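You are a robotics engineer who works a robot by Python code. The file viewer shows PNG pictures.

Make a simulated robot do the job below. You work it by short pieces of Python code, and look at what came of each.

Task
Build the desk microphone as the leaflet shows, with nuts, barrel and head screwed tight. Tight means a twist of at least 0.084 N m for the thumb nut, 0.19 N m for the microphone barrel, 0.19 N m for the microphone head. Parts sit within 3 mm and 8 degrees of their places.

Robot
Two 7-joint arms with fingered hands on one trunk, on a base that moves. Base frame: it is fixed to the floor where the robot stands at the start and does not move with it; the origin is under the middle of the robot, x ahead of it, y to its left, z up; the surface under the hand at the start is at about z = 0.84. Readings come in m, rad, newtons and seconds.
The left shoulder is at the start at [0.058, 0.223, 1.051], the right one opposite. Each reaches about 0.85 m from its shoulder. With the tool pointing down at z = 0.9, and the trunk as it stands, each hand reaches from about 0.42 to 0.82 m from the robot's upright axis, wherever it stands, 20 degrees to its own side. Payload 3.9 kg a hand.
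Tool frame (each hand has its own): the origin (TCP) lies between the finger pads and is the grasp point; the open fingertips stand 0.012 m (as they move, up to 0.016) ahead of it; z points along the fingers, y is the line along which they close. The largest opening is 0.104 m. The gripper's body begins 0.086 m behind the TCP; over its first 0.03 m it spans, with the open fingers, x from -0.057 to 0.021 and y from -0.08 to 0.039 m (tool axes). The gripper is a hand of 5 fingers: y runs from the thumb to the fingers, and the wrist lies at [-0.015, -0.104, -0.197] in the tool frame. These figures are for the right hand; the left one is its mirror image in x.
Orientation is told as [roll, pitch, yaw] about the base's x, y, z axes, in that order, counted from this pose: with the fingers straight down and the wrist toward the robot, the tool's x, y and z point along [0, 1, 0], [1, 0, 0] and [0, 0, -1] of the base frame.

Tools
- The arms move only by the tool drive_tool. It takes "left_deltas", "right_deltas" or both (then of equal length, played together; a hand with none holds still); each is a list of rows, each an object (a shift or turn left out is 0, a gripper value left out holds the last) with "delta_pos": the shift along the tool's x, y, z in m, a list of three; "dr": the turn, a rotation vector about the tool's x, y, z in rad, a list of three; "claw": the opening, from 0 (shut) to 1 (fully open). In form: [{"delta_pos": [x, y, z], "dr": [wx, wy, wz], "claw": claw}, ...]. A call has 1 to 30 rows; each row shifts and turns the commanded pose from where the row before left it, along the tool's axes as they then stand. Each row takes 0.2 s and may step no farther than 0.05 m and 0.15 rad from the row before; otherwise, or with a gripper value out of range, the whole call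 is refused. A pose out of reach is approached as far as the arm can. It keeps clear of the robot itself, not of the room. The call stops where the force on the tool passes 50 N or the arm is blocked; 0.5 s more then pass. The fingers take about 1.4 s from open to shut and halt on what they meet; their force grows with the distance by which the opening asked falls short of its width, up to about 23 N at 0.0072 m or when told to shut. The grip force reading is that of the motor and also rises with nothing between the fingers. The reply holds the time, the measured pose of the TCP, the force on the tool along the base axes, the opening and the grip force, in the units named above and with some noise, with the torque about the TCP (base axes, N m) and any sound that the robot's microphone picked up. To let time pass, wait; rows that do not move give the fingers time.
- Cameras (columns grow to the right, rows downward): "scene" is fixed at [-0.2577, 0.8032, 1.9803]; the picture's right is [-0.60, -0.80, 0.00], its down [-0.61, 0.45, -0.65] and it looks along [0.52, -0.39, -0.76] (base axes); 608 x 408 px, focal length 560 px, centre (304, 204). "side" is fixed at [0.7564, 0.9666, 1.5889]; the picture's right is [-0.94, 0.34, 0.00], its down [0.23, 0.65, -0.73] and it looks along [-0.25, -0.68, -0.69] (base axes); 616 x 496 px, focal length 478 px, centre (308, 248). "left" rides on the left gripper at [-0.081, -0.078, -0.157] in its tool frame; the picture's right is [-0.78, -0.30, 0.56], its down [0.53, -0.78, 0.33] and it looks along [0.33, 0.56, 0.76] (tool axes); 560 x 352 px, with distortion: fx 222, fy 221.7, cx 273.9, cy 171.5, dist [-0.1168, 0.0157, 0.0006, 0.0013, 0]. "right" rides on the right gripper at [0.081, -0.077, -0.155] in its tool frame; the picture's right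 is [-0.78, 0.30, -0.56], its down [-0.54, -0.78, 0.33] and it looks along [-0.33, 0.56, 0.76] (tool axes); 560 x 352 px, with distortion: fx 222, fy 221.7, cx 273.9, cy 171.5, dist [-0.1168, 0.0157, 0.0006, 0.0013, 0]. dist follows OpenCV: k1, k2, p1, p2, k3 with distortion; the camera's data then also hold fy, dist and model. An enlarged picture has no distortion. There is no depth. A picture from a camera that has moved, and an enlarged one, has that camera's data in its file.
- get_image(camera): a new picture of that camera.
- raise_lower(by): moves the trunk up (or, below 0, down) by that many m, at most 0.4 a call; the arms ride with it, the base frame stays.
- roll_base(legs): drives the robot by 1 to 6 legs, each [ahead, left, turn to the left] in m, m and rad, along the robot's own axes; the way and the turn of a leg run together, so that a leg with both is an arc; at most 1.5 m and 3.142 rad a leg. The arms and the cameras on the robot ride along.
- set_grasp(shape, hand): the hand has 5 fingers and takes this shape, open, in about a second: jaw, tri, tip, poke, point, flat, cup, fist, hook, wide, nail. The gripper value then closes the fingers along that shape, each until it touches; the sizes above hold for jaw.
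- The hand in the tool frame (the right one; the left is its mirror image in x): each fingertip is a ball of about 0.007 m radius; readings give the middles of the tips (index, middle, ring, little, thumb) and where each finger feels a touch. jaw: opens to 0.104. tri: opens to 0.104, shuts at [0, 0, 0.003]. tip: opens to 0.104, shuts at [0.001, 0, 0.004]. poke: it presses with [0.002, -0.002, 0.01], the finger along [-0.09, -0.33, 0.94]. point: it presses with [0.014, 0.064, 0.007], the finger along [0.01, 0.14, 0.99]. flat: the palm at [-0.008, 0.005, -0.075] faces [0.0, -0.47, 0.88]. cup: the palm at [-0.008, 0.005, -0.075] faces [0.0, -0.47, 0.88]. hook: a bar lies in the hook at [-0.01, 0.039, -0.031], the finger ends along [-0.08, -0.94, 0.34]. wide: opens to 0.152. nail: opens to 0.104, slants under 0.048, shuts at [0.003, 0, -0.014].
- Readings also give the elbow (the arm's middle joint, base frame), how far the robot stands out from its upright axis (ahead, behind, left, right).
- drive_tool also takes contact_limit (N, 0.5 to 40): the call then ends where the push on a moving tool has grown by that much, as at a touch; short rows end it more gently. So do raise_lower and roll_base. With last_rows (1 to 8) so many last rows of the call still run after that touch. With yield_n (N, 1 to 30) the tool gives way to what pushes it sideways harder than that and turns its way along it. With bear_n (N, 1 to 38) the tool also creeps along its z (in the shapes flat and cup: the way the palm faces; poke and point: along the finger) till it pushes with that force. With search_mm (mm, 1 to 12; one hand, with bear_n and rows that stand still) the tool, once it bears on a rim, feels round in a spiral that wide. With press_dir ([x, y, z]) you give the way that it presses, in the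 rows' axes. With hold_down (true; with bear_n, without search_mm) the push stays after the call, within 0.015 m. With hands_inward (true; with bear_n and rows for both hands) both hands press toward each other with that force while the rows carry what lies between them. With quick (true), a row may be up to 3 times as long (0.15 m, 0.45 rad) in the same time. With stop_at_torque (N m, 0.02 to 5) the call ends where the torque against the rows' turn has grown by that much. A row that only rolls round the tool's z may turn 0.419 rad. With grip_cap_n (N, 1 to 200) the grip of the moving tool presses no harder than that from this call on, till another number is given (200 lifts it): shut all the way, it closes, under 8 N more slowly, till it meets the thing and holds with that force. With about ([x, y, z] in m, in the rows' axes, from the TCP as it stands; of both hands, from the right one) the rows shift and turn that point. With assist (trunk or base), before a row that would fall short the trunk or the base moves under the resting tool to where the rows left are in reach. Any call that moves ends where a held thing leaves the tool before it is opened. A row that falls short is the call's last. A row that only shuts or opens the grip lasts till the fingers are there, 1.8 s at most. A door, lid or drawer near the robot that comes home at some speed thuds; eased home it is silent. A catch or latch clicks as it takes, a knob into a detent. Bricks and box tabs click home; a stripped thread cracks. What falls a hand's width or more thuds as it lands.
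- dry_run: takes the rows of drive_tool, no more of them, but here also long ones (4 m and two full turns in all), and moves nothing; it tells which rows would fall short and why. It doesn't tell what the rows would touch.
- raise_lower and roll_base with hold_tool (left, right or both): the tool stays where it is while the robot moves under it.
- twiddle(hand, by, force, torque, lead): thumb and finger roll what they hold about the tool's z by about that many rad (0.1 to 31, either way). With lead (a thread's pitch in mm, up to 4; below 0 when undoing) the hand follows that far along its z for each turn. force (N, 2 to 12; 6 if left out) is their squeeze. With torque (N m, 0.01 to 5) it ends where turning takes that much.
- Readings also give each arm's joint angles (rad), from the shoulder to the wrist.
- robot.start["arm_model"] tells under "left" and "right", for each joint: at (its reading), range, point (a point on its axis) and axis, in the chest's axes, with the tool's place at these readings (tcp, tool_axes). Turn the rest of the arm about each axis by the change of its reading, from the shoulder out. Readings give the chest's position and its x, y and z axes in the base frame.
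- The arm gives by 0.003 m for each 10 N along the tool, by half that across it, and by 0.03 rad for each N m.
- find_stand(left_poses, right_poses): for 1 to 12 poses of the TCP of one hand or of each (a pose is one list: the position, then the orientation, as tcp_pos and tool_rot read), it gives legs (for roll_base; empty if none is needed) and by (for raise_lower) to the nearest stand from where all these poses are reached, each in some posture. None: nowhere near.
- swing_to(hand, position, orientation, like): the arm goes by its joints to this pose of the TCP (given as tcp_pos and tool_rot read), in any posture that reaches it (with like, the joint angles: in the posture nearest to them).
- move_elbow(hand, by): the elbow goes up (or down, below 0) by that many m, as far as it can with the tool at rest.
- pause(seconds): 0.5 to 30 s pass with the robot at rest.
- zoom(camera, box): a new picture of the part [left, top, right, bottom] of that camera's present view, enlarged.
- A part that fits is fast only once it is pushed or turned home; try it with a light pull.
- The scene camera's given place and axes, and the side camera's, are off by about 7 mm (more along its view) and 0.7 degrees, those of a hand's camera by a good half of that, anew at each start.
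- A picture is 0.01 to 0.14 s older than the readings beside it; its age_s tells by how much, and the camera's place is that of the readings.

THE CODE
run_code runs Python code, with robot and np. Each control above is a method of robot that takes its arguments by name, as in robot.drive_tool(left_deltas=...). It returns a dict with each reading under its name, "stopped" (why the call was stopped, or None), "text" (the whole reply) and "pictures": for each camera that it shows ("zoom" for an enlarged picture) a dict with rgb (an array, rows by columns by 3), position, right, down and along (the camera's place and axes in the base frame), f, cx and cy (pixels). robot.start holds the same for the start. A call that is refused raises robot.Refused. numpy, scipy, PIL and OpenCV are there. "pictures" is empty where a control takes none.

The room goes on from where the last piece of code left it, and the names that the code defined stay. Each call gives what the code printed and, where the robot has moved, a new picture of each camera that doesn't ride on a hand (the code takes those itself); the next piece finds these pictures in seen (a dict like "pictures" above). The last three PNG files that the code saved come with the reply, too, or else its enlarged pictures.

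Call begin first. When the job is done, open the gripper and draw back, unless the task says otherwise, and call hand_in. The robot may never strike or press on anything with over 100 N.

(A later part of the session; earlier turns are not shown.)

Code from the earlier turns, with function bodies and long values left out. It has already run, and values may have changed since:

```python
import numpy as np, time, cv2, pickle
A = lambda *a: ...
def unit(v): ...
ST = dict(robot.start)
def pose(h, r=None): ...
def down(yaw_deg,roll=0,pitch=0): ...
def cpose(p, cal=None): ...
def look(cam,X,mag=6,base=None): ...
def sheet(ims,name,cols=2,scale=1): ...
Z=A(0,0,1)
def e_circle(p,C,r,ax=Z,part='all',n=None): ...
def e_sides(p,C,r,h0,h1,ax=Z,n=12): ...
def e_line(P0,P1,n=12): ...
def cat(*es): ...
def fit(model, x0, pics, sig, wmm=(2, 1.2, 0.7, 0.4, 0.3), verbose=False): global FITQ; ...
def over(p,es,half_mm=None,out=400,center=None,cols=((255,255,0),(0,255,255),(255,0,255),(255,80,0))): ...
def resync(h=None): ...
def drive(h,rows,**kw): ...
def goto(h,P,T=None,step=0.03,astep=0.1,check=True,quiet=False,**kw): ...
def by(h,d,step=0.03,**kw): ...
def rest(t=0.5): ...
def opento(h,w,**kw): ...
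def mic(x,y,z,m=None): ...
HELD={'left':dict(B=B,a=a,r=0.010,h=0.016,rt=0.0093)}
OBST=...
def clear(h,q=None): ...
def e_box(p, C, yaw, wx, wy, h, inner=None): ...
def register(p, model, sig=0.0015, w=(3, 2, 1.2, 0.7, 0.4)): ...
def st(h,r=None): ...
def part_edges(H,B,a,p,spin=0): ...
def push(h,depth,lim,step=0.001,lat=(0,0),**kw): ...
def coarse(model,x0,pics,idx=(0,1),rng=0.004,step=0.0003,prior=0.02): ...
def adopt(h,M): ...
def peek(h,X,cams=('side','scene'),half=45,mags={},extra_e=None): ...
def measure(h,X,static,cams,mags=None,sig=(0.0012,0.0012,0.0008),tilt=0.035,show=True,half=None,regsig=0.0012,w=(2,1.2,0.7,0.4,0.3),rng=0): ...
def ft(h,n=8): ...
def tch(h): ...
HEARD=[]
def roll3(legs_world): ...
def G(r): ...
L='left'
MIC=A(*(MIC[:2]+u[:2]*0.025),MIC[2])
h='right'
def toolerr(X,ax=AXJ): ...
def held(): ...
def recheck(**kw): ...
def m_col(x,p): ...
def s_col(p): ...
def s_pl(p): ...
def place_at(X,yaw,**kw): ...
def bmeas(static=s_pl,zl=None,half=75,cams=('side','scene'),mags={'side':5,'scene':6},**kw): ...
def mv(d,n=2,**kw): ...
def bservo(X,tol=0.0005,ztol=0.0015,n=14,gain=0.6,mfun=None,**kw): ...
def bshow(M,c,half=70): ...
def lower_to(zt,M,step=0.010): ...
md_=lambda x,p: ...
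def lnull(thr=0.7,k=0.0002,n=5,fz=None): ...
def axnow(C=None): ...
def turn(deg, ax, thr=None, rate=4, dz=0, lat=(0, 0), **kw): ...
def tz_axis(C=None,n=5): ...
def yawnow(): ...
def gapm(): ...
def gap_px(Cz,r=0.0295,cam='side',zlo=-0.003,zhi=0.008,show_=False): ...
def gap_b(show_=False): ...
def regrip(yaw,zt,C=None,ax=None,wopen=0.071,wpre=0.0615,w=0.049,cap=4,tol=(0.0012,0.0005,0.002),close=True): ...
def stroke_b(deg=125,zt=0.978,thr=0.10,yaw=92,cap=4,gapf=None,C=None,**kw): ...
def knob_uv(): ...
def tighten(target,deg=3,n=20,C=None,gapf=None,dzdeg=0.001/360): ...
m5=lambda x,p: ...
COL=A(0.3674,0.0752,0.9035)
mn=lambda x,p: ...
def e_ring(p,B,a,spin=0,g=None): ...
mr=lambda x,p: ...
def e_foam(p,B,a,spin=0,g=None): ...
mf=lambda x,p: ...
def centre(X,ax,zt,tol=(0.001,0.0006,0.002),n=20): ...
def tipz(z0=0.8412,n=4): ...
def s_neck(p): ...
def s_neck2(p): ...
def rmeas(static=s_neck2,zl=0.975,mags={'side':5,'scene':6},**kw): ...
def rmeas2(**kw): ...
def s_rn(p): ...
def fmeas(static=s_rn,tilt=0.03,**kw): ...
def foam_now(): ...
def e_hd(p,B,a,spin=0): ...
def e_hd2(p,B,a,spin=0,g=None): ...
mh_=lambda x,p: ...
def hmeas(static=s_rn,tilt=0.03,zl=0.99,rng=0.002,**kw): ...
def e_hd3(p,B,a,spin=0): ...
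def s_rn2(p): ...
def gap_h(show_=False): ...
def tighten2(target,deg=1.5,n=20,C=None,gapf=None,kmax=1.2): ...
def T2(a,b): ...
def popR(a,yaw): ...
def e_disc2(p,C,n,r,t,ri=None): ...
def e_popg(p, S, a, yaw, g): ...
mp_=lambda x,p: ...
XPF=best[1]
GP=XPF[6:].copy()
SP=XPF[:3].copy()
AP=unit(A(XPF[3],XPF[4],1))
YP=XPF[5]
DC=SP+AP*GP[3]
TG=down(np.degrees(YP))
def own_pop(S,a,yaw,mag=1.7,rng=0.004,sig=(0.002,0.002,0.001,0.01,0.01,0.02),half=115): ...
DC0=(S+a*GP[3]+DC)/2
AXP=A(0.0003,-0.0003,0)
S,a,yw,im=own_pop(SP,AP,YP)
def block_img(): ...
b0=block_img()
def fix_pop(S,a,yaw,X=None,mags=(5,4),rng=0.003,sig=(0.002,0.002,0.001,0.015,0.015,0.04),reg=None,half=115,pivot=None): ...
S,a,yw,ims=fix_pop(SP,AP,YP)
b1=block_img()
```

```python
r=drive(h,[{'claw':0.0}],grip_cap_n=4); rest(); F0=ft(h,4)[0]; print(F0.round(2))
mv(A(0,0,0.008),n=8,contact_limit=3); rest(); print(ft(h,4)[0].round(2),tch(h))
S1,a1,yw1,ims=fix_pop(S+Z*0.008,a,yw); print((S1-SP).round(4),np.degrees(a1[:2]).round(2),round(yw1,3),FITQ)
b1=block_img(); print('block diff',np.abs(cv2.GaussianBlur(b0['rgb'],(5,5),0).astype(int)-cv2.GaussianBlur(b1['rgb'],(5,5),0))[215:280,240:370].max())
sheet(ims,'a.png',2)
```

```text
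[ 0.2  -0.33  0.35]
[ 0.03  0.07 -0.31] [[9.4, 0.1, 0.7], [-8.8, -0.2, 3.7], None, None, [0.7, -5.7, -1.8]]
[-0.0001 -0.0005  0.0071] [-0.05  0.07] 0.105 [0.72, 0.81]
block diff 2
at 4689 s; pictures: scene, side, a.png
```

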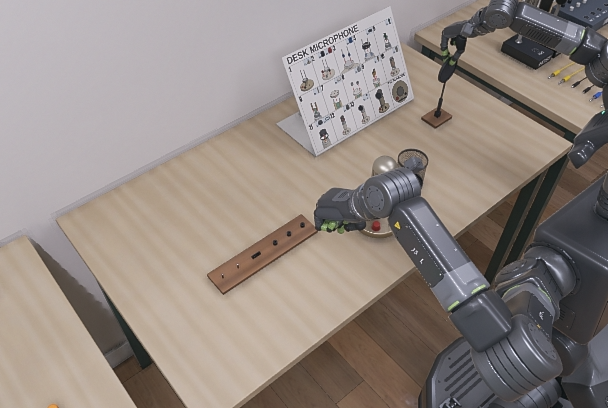

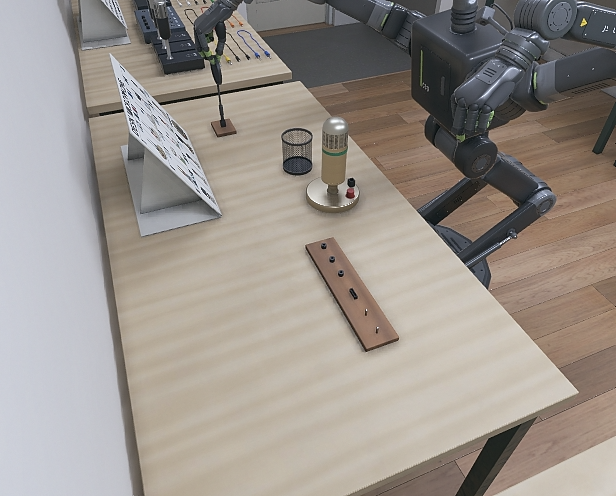

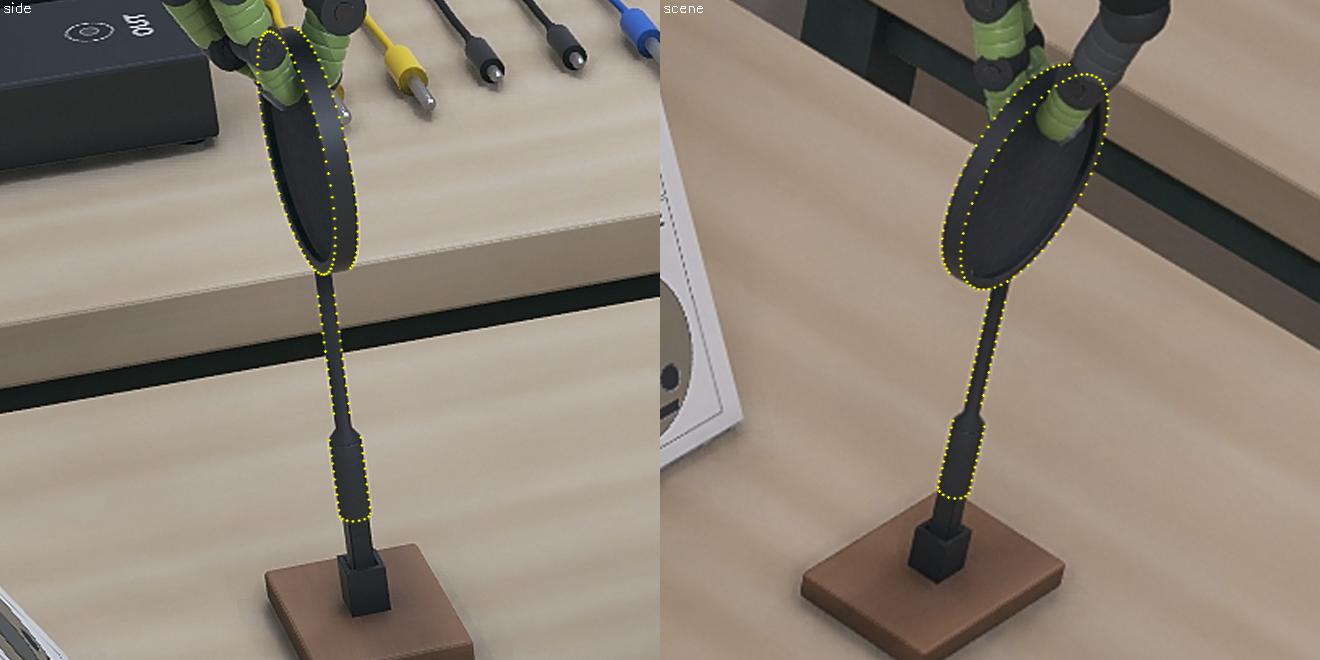

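```python
mv(A(0,0,0.014),n=10,contact_limit=3); mv(A(0,0,0.02),n=5); rest(1.5); print(st(h),tch(h))
best=None
for tx in (0,0.03,0.06,0.09,0.12):
    a_=unit(A(tx,0,1)); top=S1+a1*0.162+Z*0.034
    S2,a2,yw2,ims=fix_pop(top-a_*0.162,a_,yw1,pivot=0.162); print(tx,(S2-SP).round(4),np.degrees(a2[:2]).round(2),round(yw2,3),FITQ)
    if best is None or sum(FITQ)>best[0]: best=(sum(FITQ),S2,a2,yw2,ims)
_,S2,a2,yw2,ims=best
ims+=[over(look(c,S2,6),[e_line(S2,S2-a2*0.030,2)],40,660,center=S2-Z*0.02) for c in('side',)]
sheet(ims,'a.png',3)
```

```text
r p=[ 0.5542 -0.3478  1.0905] rpy=[-0.2 -0.2  2.2] F=[ 0.   0.  -0.2] T=[-0.01, 0.0, 0.0] w=0.0003 g=4.1 [[9.2, 1.2, -0.8], [-8.9, 0.1, 4.1], None, None, [0.8, -2.4, 1.4]]
0 [-0.0091  0.0011  0.0415] [ 3.15 -0.5 ] 0.1 [0.75, 0.81]
0.03 [-0.0092  0.0011  0.0415] [ 3.15 -0.49] 0.1 [0.75, 0.8]
0.06 [-0.0092  0.0011  0.0415] [ 3.16 -0.5 ] 0.1 [0.76, 0.8]
0.09 [-0.0092  0.0012  0.0415] [ 3.19 -0.55] 0.1 [0.74, 0.8]
0.12 [-0.0176 -0.0009  0.0413] [5.88 0.56] 0.073 [0.25, 0.33]
at 4695 s; pictures: scene, side, a.png
```

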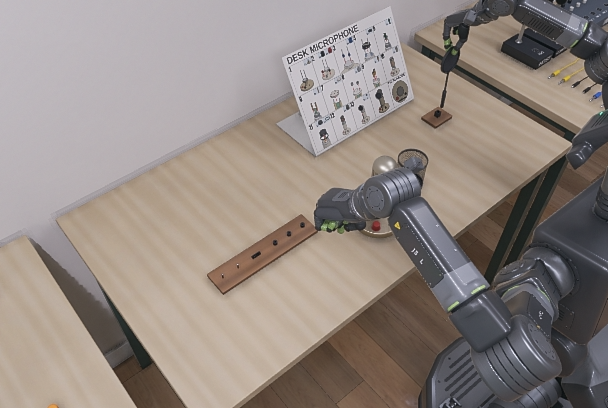

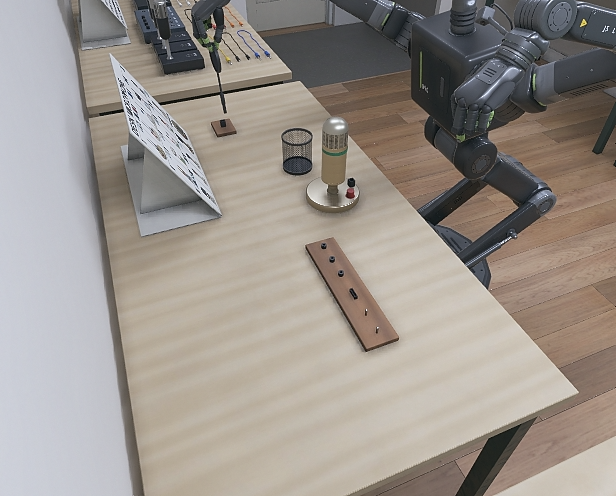

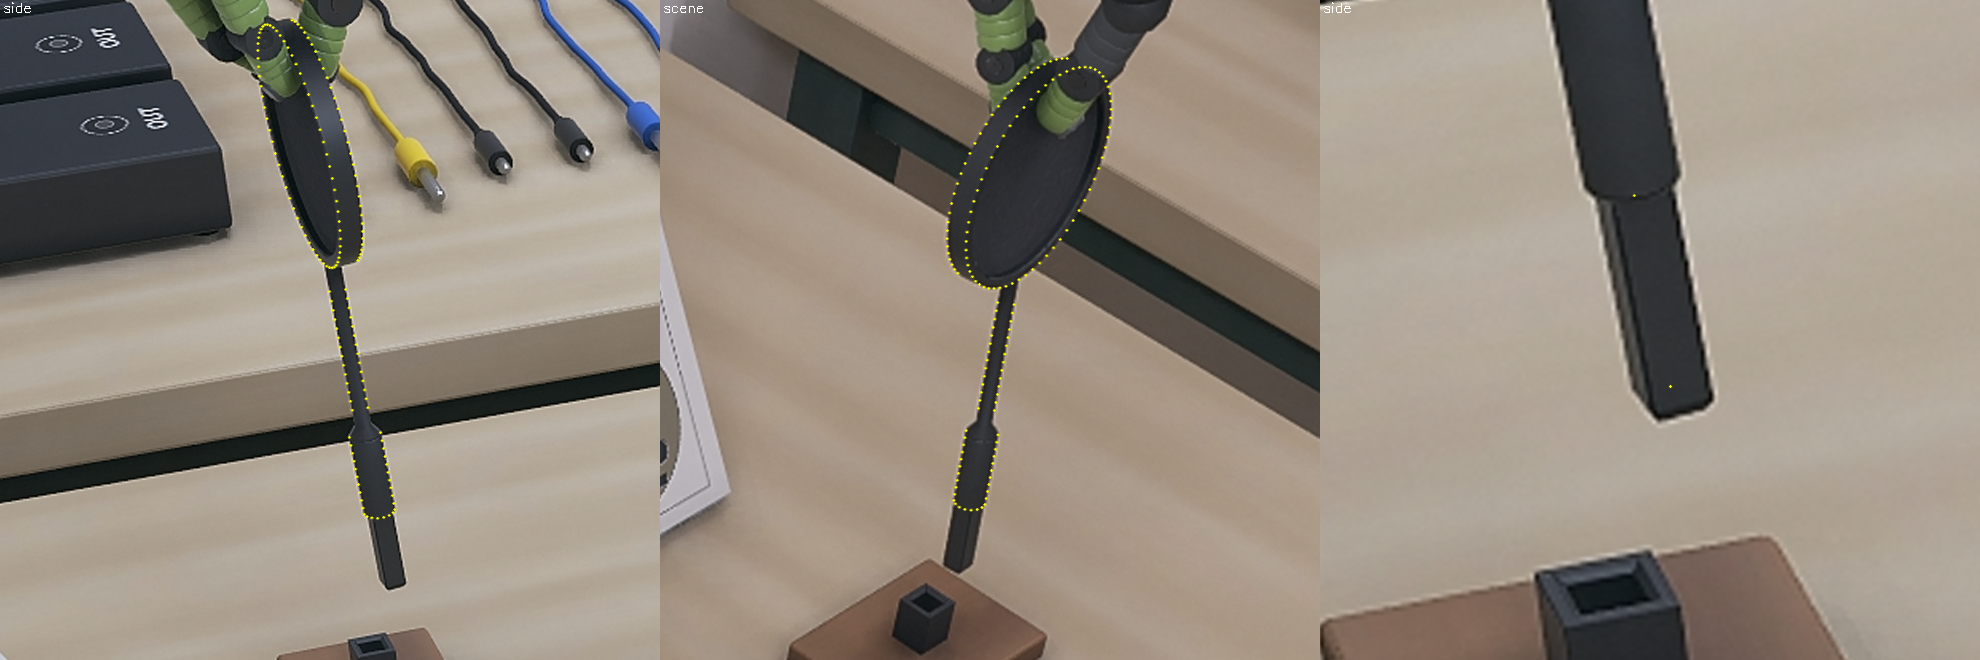

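```python
def e_pegq(p,B,a,yaw,Lp,wp):
    R=popR(a,yaw); o,_=cpose(p); v=R.T@(o-B); sx,sy=np.sign(v[:2]); c=lambda i,j,z:B+R@A(i*sx*wp/2,j*sy*wp/2,z)
    return cat(e_line(c(1,-1,0.001),c(1,-1,Lp-0.006),12),e_line(c(-1,1,0.001),c(-1,1,Lp-0.006),12),e_line(c(0.8,1,0),c(-0.8,1,0),6),e_line(c(1,0.8,0),c(1,-0.8,0),6))
pics=[look(c,S2,6) for c in('side','scene')]
mq=lambda x,p:cat(e_pegq(p,S2+x[:3]-a2*x[3],a2,yw2,x[3],x[4]),e_sides(p,S2+x[:3],GP[1],0.002,0.028,a2,10),e_circle(p,S2+x[:3],GP[1],a2,'near',16))
x=fit(mq,A(0,0,0,0.0315,0.008),pics,[0.0005,0.0005,0.0003,0.002,0.0007],(2,1.2,0.7,0.4,0.3)); print(x.round(4),FITQ); LP,WP=x[3],x[4]
ims=[over(p,[mq(x,p)],35,660,center=S2-Z*0.01) for p in pics]
P,T=pose(h); NT=T.T@popR(a2,yw2)[:,0]
def popyaw():
    n=pose(h)[1]@NT; return np.arctan2(n[1],n[0])
def e_pf(p,B,a,spin=0):
    a=unit(a); y=popyaw()+spin; return cat(e_pegq(p,B,a,y,LP,WP),e_popg(p,B+a*LP,a,y,GP))
HELD[h]=dict(B=T.T@(S2-a2*LP-P),a=T.T@a2,r=0.007,h=0.12,model=e_pf); print(HELD[h]['B'].round(4),NT.round(3))
def popT(yaw):
    Rt=np.c_[NT,np.cross(HELD[h]['a'],NT),HELD[h]['a']]; return popR(Z,yaw)@Rt.T
def pop_at(X,yaw,**kw):
    T=popT(yaw); return G(goto(h,X-T@HELD[h]['B'],T,**kw))
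pop_at(A(0.53,-0.345,0.905),0.075,step=0.008)
pop_at(A(0.33,-0.30,0.905),0.075,step=0.015); print(ST['right_joint angles'],tch(h))
r=roll3([(-0.19,0.085,0.0)]); resync(); print(st(h),tch(h))
sheet(ims,'a.png',2)
```

```text
[-0.0001  0.      0.      0.0289  0.0078] [0.87, 0.96]
[ 0.0039 -0.0111  0.1942] [0.063 0.996 0.057]
r p=[ 0.528  -0.3449  1.1004] rpy=[-0.5 -3.1  0.7] F=[ 0.4 -0.2 -0.9] T=[0.01, 0.01, 0.01] w=0.0003 g=3.8 
r p=[ 0.3316 -0.3013  1.1   ] rpy=[-1.  -2.9  0.7] F=[-0.8 -0.3  0. ] T=[0.02, 0.02, -0.02] w=0.0003 g=4.5 
[2.506, 0.874, -1.658, 2.023, 1.599, -1.532, 1.131] [[9.1, 0.8, -1.4], [-9.3, 0.3, 3.5], None, None, [1.0, -2.4, 1.3]]
base [-0.1912, 0.0824, 0.002] None 
r p=[ 0.2607 -0.1003  1.1   ] rpy=[-1.1 -2.9  0.4] F=[-0.2 -0.1 -0.3] T=[0.01, -0.02, 0.01] w=0.0003 g=4.5 [[8.6, 1.0, -0.9], [-9.0, -0.3, 3.7], None, None, [0.8, -2.6, 1.4]]
at 4704 s; pictures: scene, side, a.png
```

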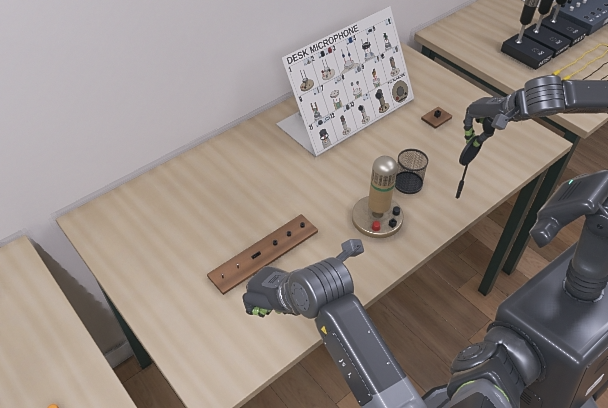

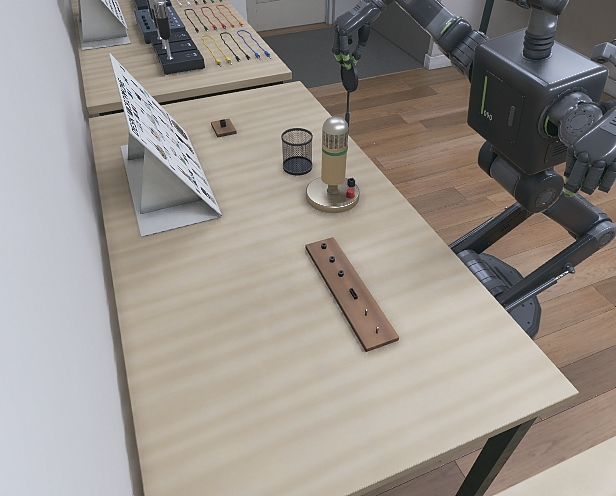

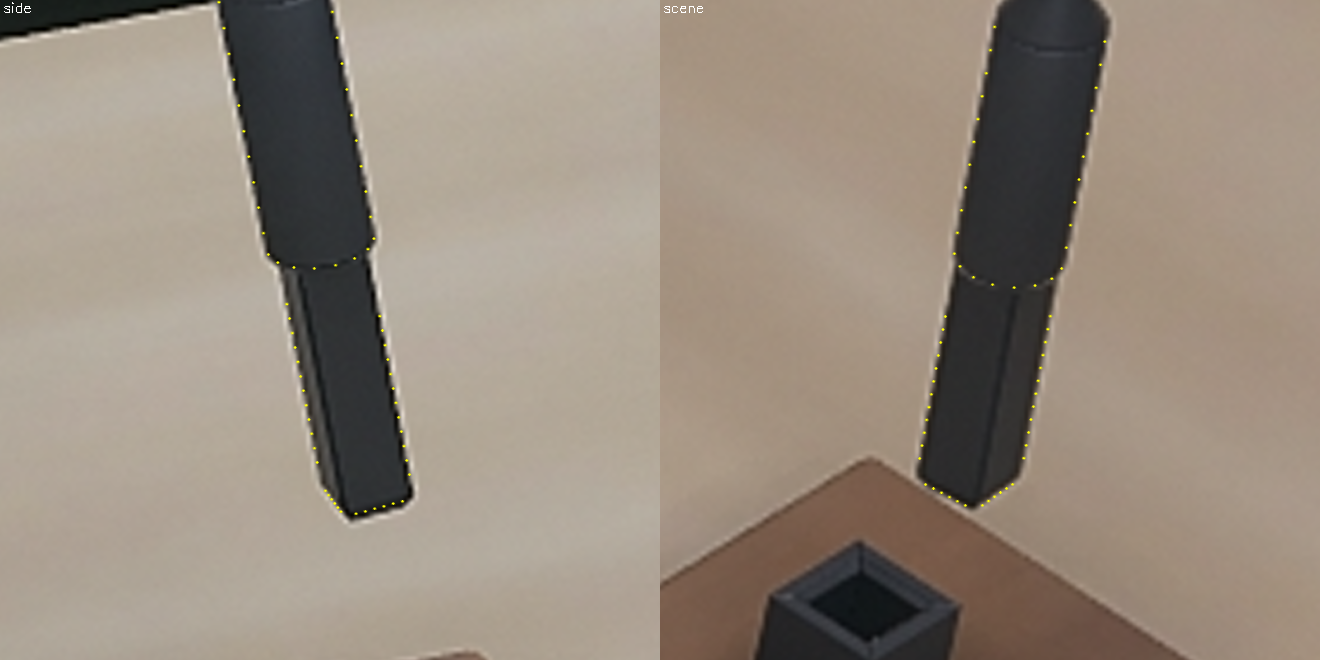

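```python
pics=[look(c,mic(-0.04,0,0.875),6) for c in('side','scene')]
ms_=lambda x,p:e_box(p,x[:3],x[3],x[4],x[4],x[5])
x=fit(ms_,A(*mic(-0.052,0,0.861),MIC[2],0.0146,0.018),pics,[0.001,0.001,0.0005,0.03,0.0007,0.001],(1.5,1,0.6,0.4,0.3)); print(x.round(4),FITQ); XS=x.copy()
SOCK=XS[:3]+Z*XS[5]; print(SOCK.round(4),'yaw from position',np.arctan2(COL[1]-XS[1],COL[0]-XS[0]),np.hypot(COL[1]-XS[1],COL[0]-XS[0]))
ims=[over(p,[ms_(XS,p),e_box(p,SOCK-Z*0.0025,XS[3],0.0088,0.0088,0.0001)],18,660,center=SOCK-Z*0.006) for p in pics]
def s_sock(p): return cat(ms_(XS,p),e_circle(p,COL-Z*0.0051,0.0295,Z,'near'))
YS=0.5*(XS[3]+np.arctan2(COL[1]-XS[1],COL[0]-XS[0]))
pop_at(A(0.268,0.06,0.903),YS,step=0.012); pop_at(SOCK+A(-0.025,-0.002,0.016),YS,step=0.006); rest(); print(ST['right_joint angles'],clear(h))
def pmeas2(rng=0.003,tilt=0.012,half=125,static=s_sock,**kw):
    B0,a0=held(); X=A(B0[0],B0[1],0.955)
    M=measure(h,X,static,('side','scene'),{'side':4,'scene':3.8},half=half,rng=rng,tilt=tilt,**kw)
    print('B-sock',((M['B']-SOCK)*1000).round(1),'tilt',np.degrees(M['a'][:2]).round(1),'yaw err',round(np.degrees(popyaw()+M['spin']-YS),1),M['q'],M['regq'],'tcp',(pose(h)[0]*1000).round(1)); return M
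M=pmeas2(rng=0.005)
sheet(ims+[over(p,[part_edges(HELD[h],M['B'],M['a'],p,M['spin']),p['static'](p)],115,660,center=M['B']+Z*0.085) for p in M['pics']],'a.png',2)
```

```text
[0.3154 0.0721 0.8614 0.0638 0.0146 0.0181] [0.97, 0.96]
[0.3154 0.0721 0.8795] yaw from position 0.059271028242844484 0.05205235621296532
r p=[0.2685 0.0592 1.0976] rpy=[-0.5 -3.4  0. ] F=[-0.3  0.8 -0.7] T=[0.0, 0.05, 0.02] w=0.0003 g=4.2 
r p=[0.2888 0.0697 1.0916] rpy=[-0.3 -3.4  0. ] F=[ 0.  -0.5 -0.3] T=[-0.01, -0.01, -0.01] w=0.0003 g=4.3 
[2.443, 0.367, -1.656, 1.773, 1.559, -1.494, 1.407] mic 214mm
B-sock [-28.2   1.5  17. ] tilt [ 0.4 -1.3] yaw err 0.7 [0.84, 0.76] [0.97, 0.98] tcp [ 288.7   69.7 1091.6]
at 4710 s; pictures: scene, side, a.png
```

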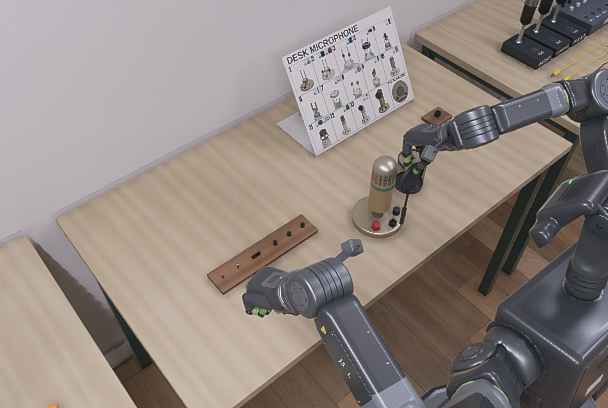

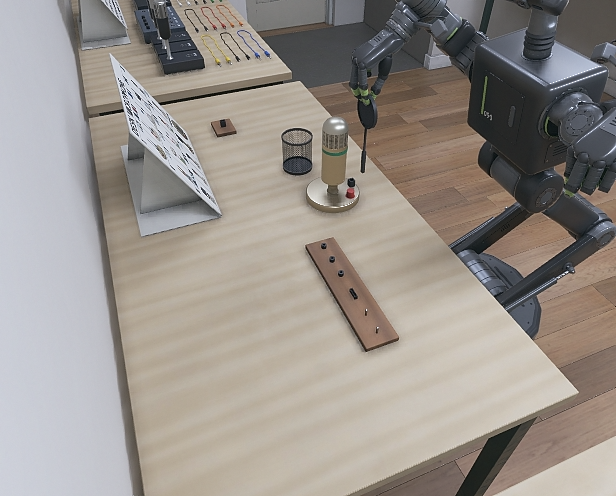

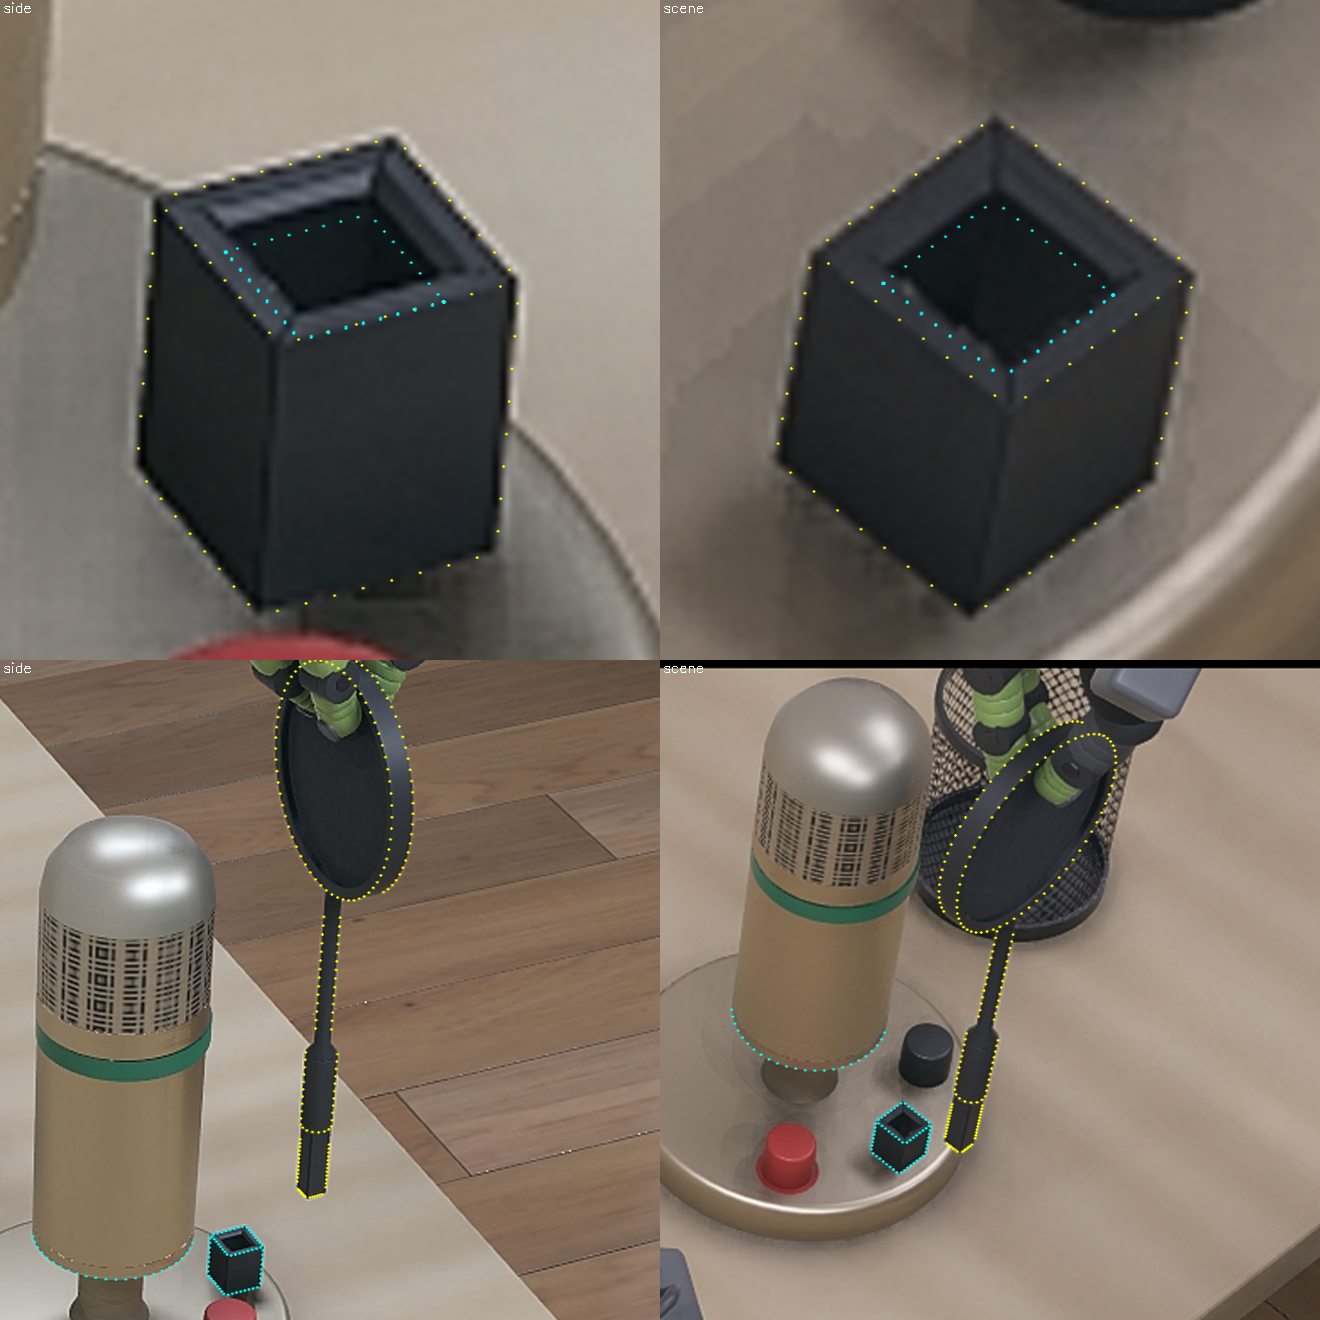

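```python
def adopt_pop(M):
    global NT
    y=popyaw()+M['spin']; adopt(h,M); NT=pose(h)[1].T@popR(M['a'],y)[:,0]
adopt_pop(M); pop_at(SOCK+A(-0.012,-0.0007,0.012),YS,step=0.004,quiet=True); rest(); M=pmeas2(); adopt_pop(M)
pop_at(SOCK+A(0,0,0.008),YS,step=0.003,quiet=True,contact_limit=1.5)
M=bservo(SOCK+Z*0.004,tol=0.0005,ztol=0.0012,gain=0.35,n=20,mfun=pmeas2); print(st(h),tch(h))
def pshow(M): sheet([over(p,[part_edges(HELD[h],M['B'],M['a'],p,M['spin']),p['static'](p)],28,600,center=SOCK+Z*0.005) for p in M['pics']]+[over(look(c,A(0.33,0.072,1.06),6),[e_line(SOCK,SOCK+Z*0.0001,2)],50,600,center=A(0.33,0.072,1.06)) for c in('side','scene')],'a.png',2)
pshow(M)
```

```text
B-sock [-13.1   1.7  11.9] tilt [ 0.  -0.4] yaw err 0.2 [0.86, 0.71] [0.98, 0.79] tcp [ 303.4   72.  1086. ]
B-sock [0.  0.4 7.9] tilt [ 0. -0.] yaw err 0.2 [0.85, 0.66] [0.81, 0.78] tcp [ 315.8   72.2 1083.3]
B-sock [0.8 0.4 5.5] tilt [ 0. -0.] yaw err 0.1 [0.83, 0.67] [0.77, 0.74] tcp [ 317.3   72.4 1079.4]
B-sock [-0.5 -0.4  4.7] tilt [ 0.  -0.1] yaw err 0.2 [0.83, 0.67] [0.76, 0.7] tcp [ 314.7   71.4 1078.6]
B-sock [ 0.3 -0.6  4.8] tilt [ 0.  -0.1] yaw err 0.2 [0.82, 0.67] [0.76, 0.74] tcp [ 316.2   69.5 1078.9]
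B-sock [-0.5  0.4  4.9] tilt [ 0.  -0.1] yaw err 0.1 [0.82, 0.69] [0.78, 0.72] tcp [ 315.6   72.  1080.4]
B-sock [0.2 0.1 3.9] tilt [ 0.  -0.1] yaw err 0.1 [0.82, 0.69] [0.75, 0.71] tcp [ 315.9   71.  1078.6]
r p=[0.3159 0.071  1.0786] rpy=[-2.  -3.9 -0.5] F=[-0.1 -0.  -0.6] T=[-0.01, 0.0, 0.01] w=0.0003 g=3.1 [[9.3, 1.2, -1.1], [-9.2, -0.4, 3.3], None, None, [1.8, -2.3, -0.2]]
at 4721 s; pictures: scene, side, a.png
```

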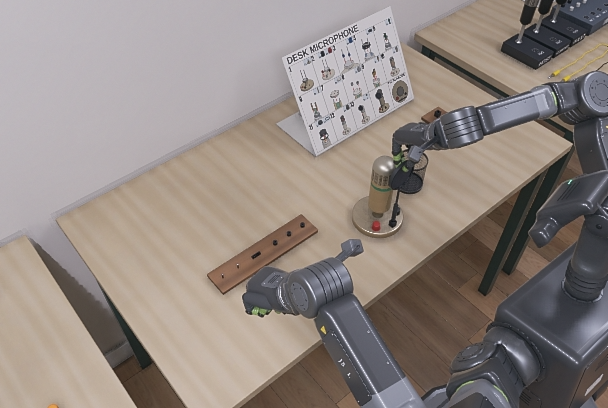

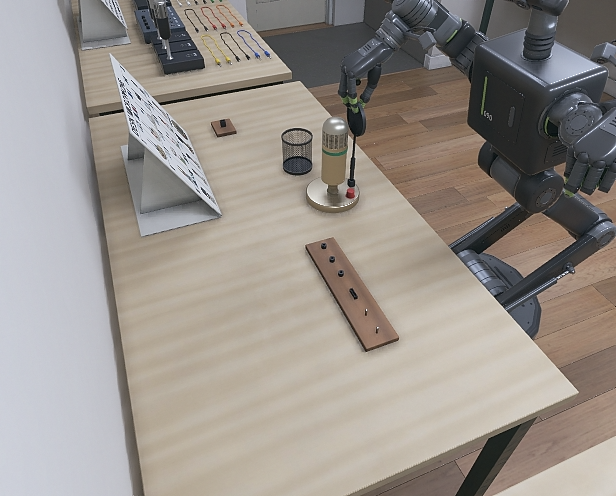

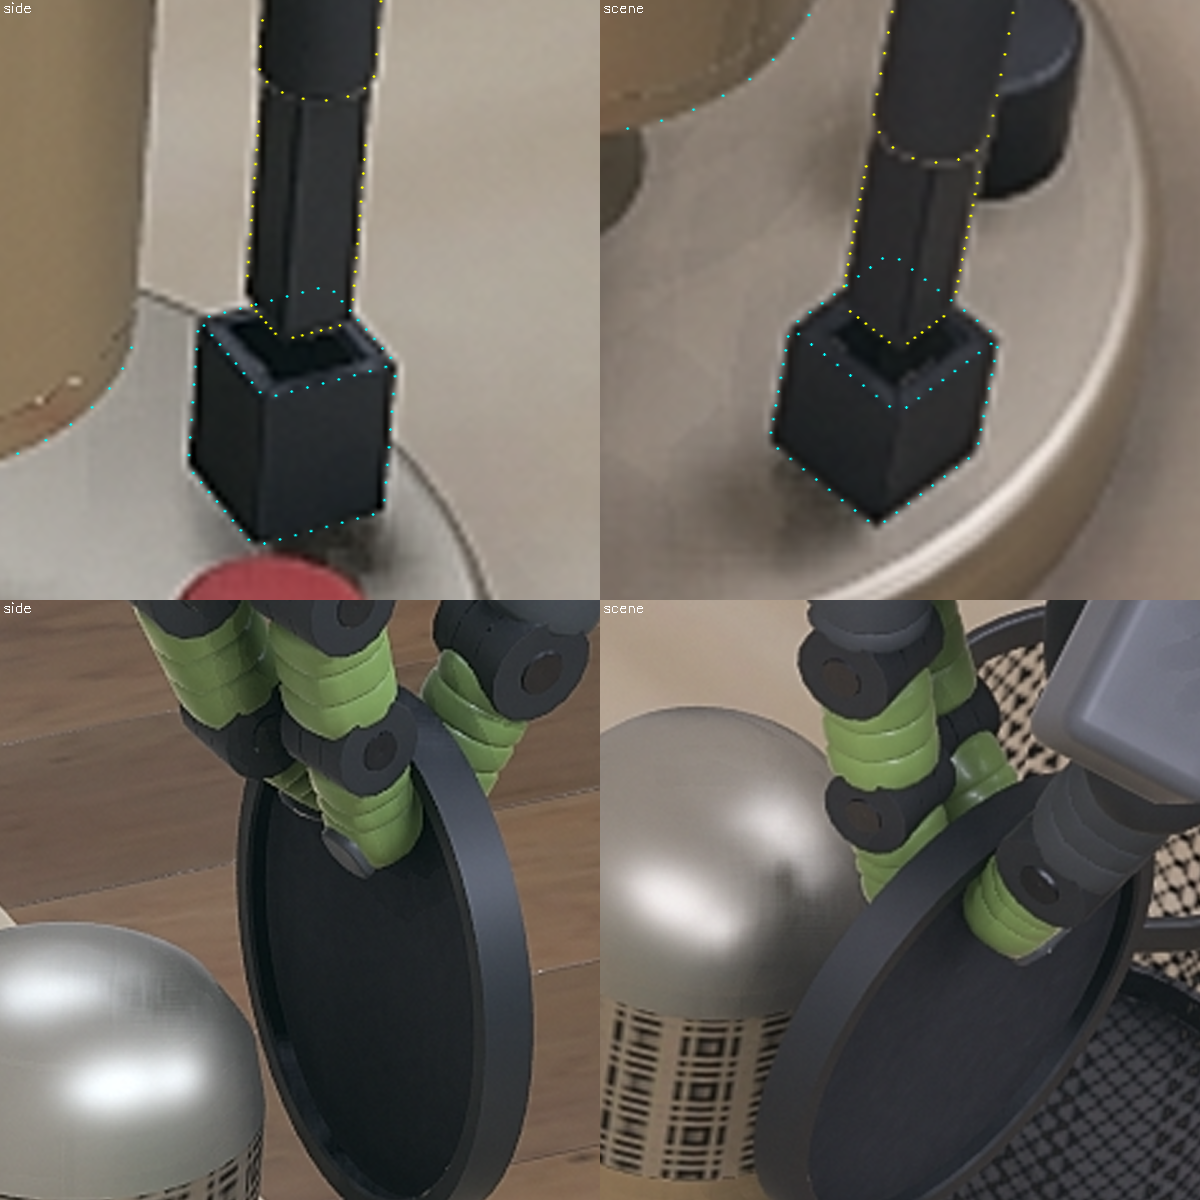

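```python
s=push(h,0.014,1.2,step=0.001)
def e_pf2(p,B,a,spin=0):
    a=unit(a); return e_popg(p,B+a*LP,a,popyaw()+spin,GP)
HELD[h]['model']=e_pf2; M=pmeas2(); print(ft(h,4)[0].round(2),tch(h)); pshow(M)
```

```text
r p=[0.3151 0.0707 1.0644] rpy=[-2.1 -3.8 -0.4] F=[ 0.1  0.4 -0.4] T=[0.0, 0.01, 0.01] w=0.0003 g=3.9 | None 
B-sock [-0.3 -0.6 -9.6] tilt [-0.  -0.1] yaw err 0.1 [0.78, 0.62] [0.55, 0.55] tcp [ 315.1   70.7 1064.4]
[ 0.34  0.15 -0.26] [[9.2, 1.9, -0.9], [-8.6, 0.0, 4.4], None, None, [1.2, -3.0, 0.7]]
at 4726 s; pictures: scene, side, a.png
```

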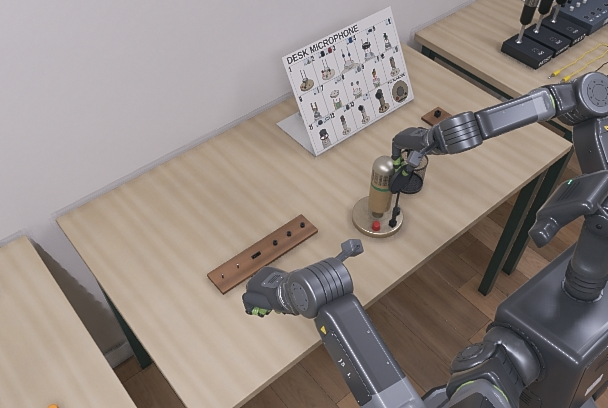

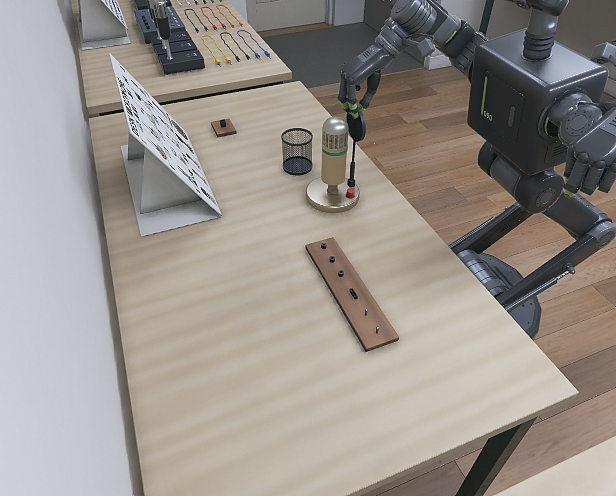

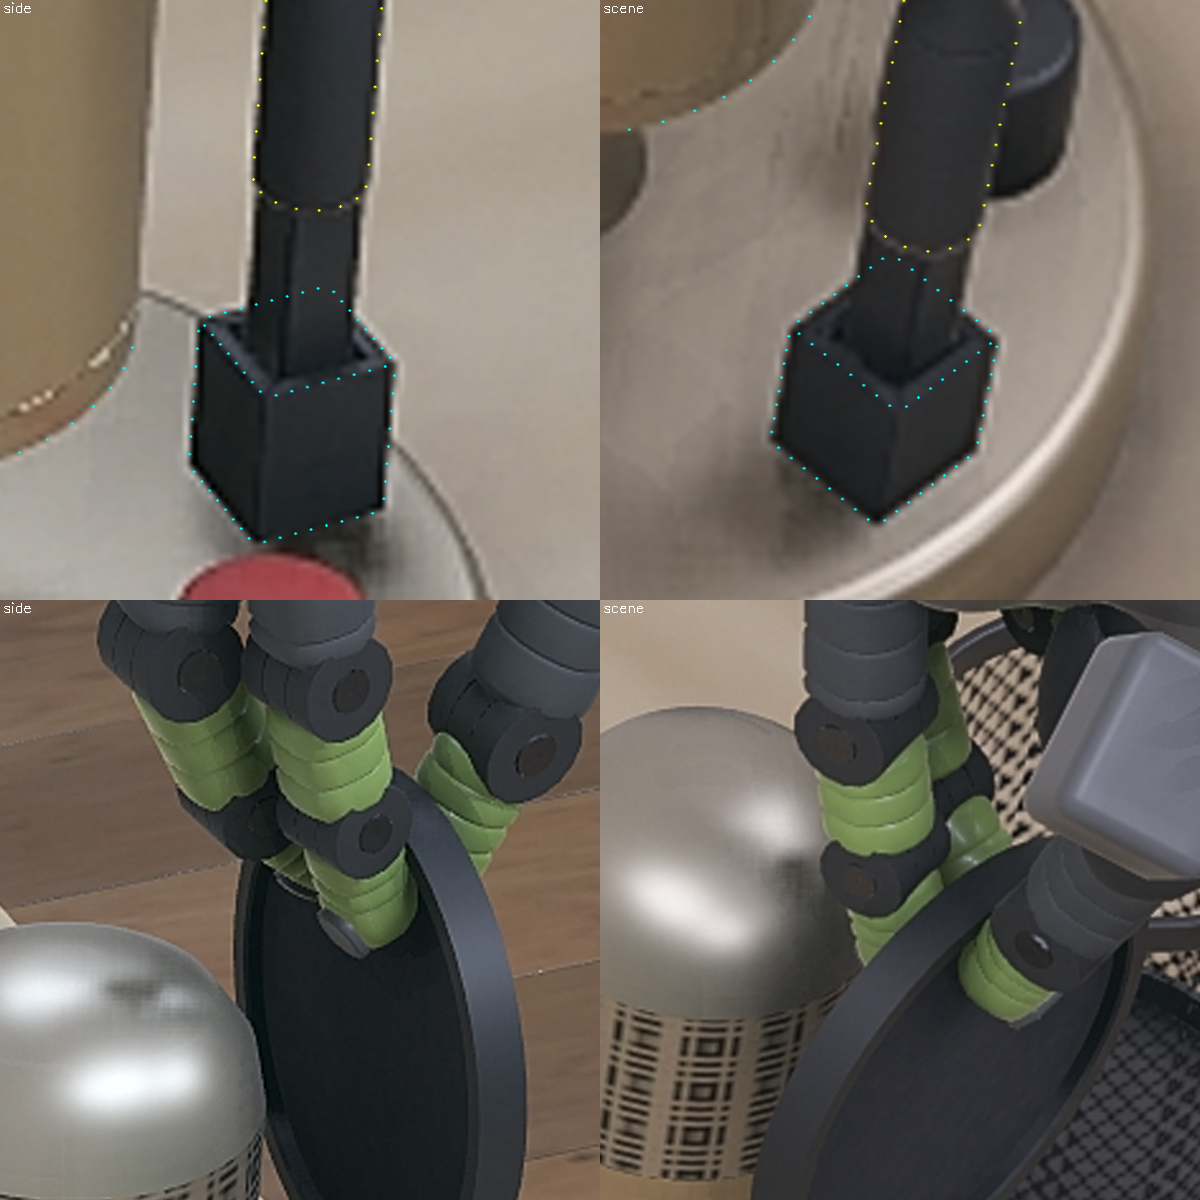

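```python
s=push(h,0.010,1.3,step=0.0007,lat=(0.0002,0.0003)); M=pmeas2(); print(ft(h,4)[0].round(2),tch(h),HEARD); pshow(M)
```

```text
r p=[0.3163 0.0713 1.0578] rpy=[-2.  -3.8 -0.5] F=[-0.6  0.1  0.2] T=[-0.01, 0.0, -0.01] w=0.0003 g=3.5 | stopped in row 13 (right hand): touch 
B-sock [  0.3   0.1 -16.9] tilt [0.2 0. ] yaw err 0.0 [0.75, 0.67] [0.4, 0.37] tcp [ 316.3   71.3 1057.8]
[-0.16 -0.2  -0.14] [[9.0, 0.6, -0.8], [-8.7, -0.2, 4.3], None, None, [1.5, -2.7, 2.3]] []
at 4731 s; pictures: scene, side, a.png
```

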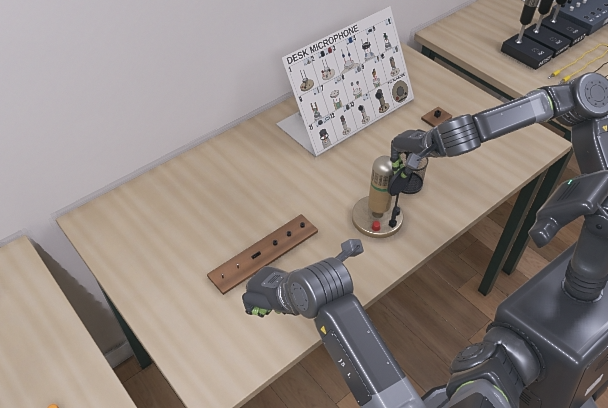

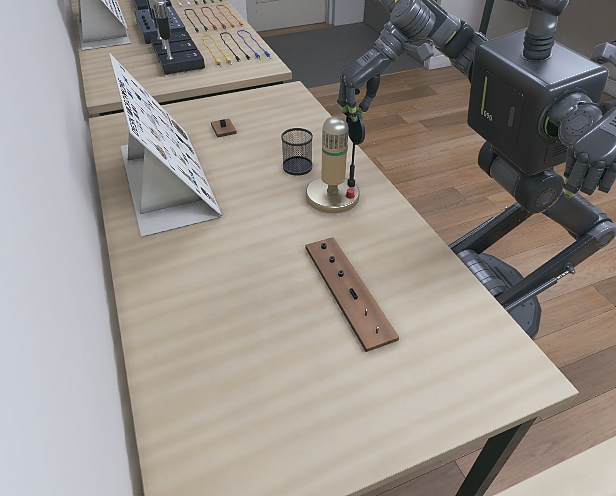

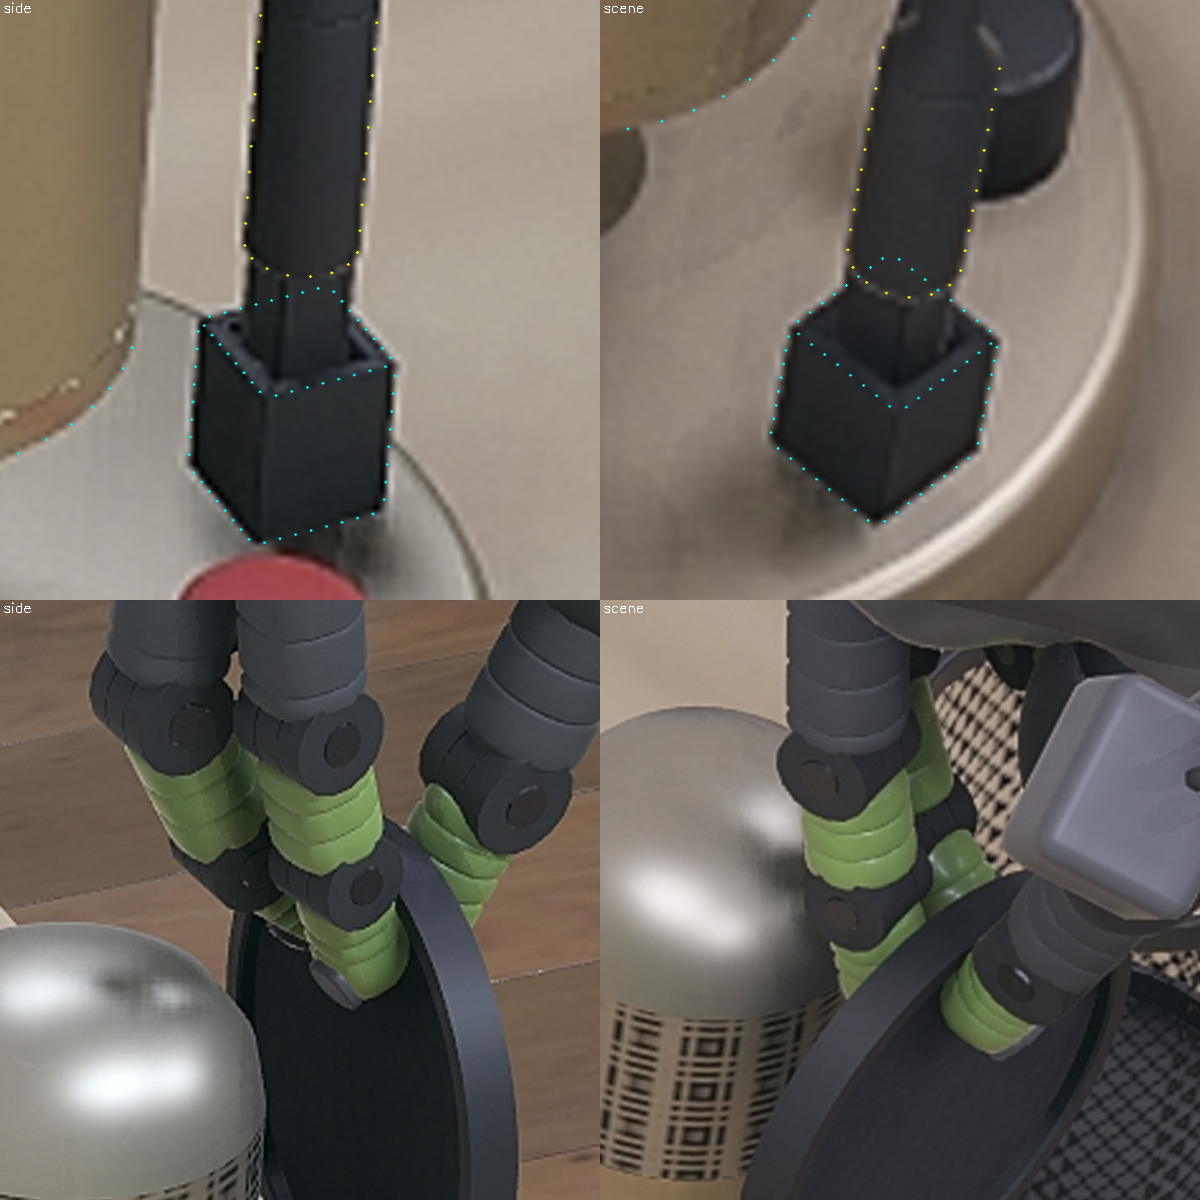

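```python
opento(h,0.0145); rest(); print(st(h),tch(h))
mv(A(0,0,0.012),n=8,contact_limit=1.5); print(tch(h)); mv(A(0,0,0.025),n=6,contact_limit=1.5)
G(by(h,A(-0.02,0,0.03),step=0.015)); G(goto(h,A(0.22,-0.15,1.13),down(5)))
S3,a3,y3,ims=fix_pop(SOCK+Z*0.012,Z,YS,reg=s_sock,mags=(4,3.8),X=SOCK+Z*0.08)
print('sleeve',((S3-SOCK)*1000).round(1),'disc',((S3+a3*GP[3]-SOCK)*1000).round(1),'tilt',np.degrees(a3[:2]).round(2),'yaw err',round(np.degrees(y3-YS),1),FITQ)
sheet(ims,'a.png',2)
```

```text
r p=[0.3163 0.0713 1.0578] rpy=[-2.1 -3.8 -0.4] F=[0.4 0.1 0. ] T=[-0.01, 0.0, 0.0] w=0.0129 g=0.2 [None, None, None, None, None]
[None, None, None, None, None]
r p=[0.2972 0.0713 1.1246] rpy=[-2.1 -3.8 -0.4] F=[ 0.2 -0.3 -0.1] T=[0.02, 0.0, -0.02] w=0.0129 g=0.2 
r p=[ 0.2206 -0.151   1.1283] rpy=[-0.1 -0.1  4.8] F=[-0.5 -0.3 -0.3] T=[0.0, 0.01, -0.01] w=0.0129 g=0.0 
sleeve [ 0.1 -0.  12.2] disc [  0.3  -0.1 147.8] tilt [ 0.09 -0.04] yaw err -0.1 [0.93, 0.83]
at 4741 s; pictures: scene, side, a.png
```

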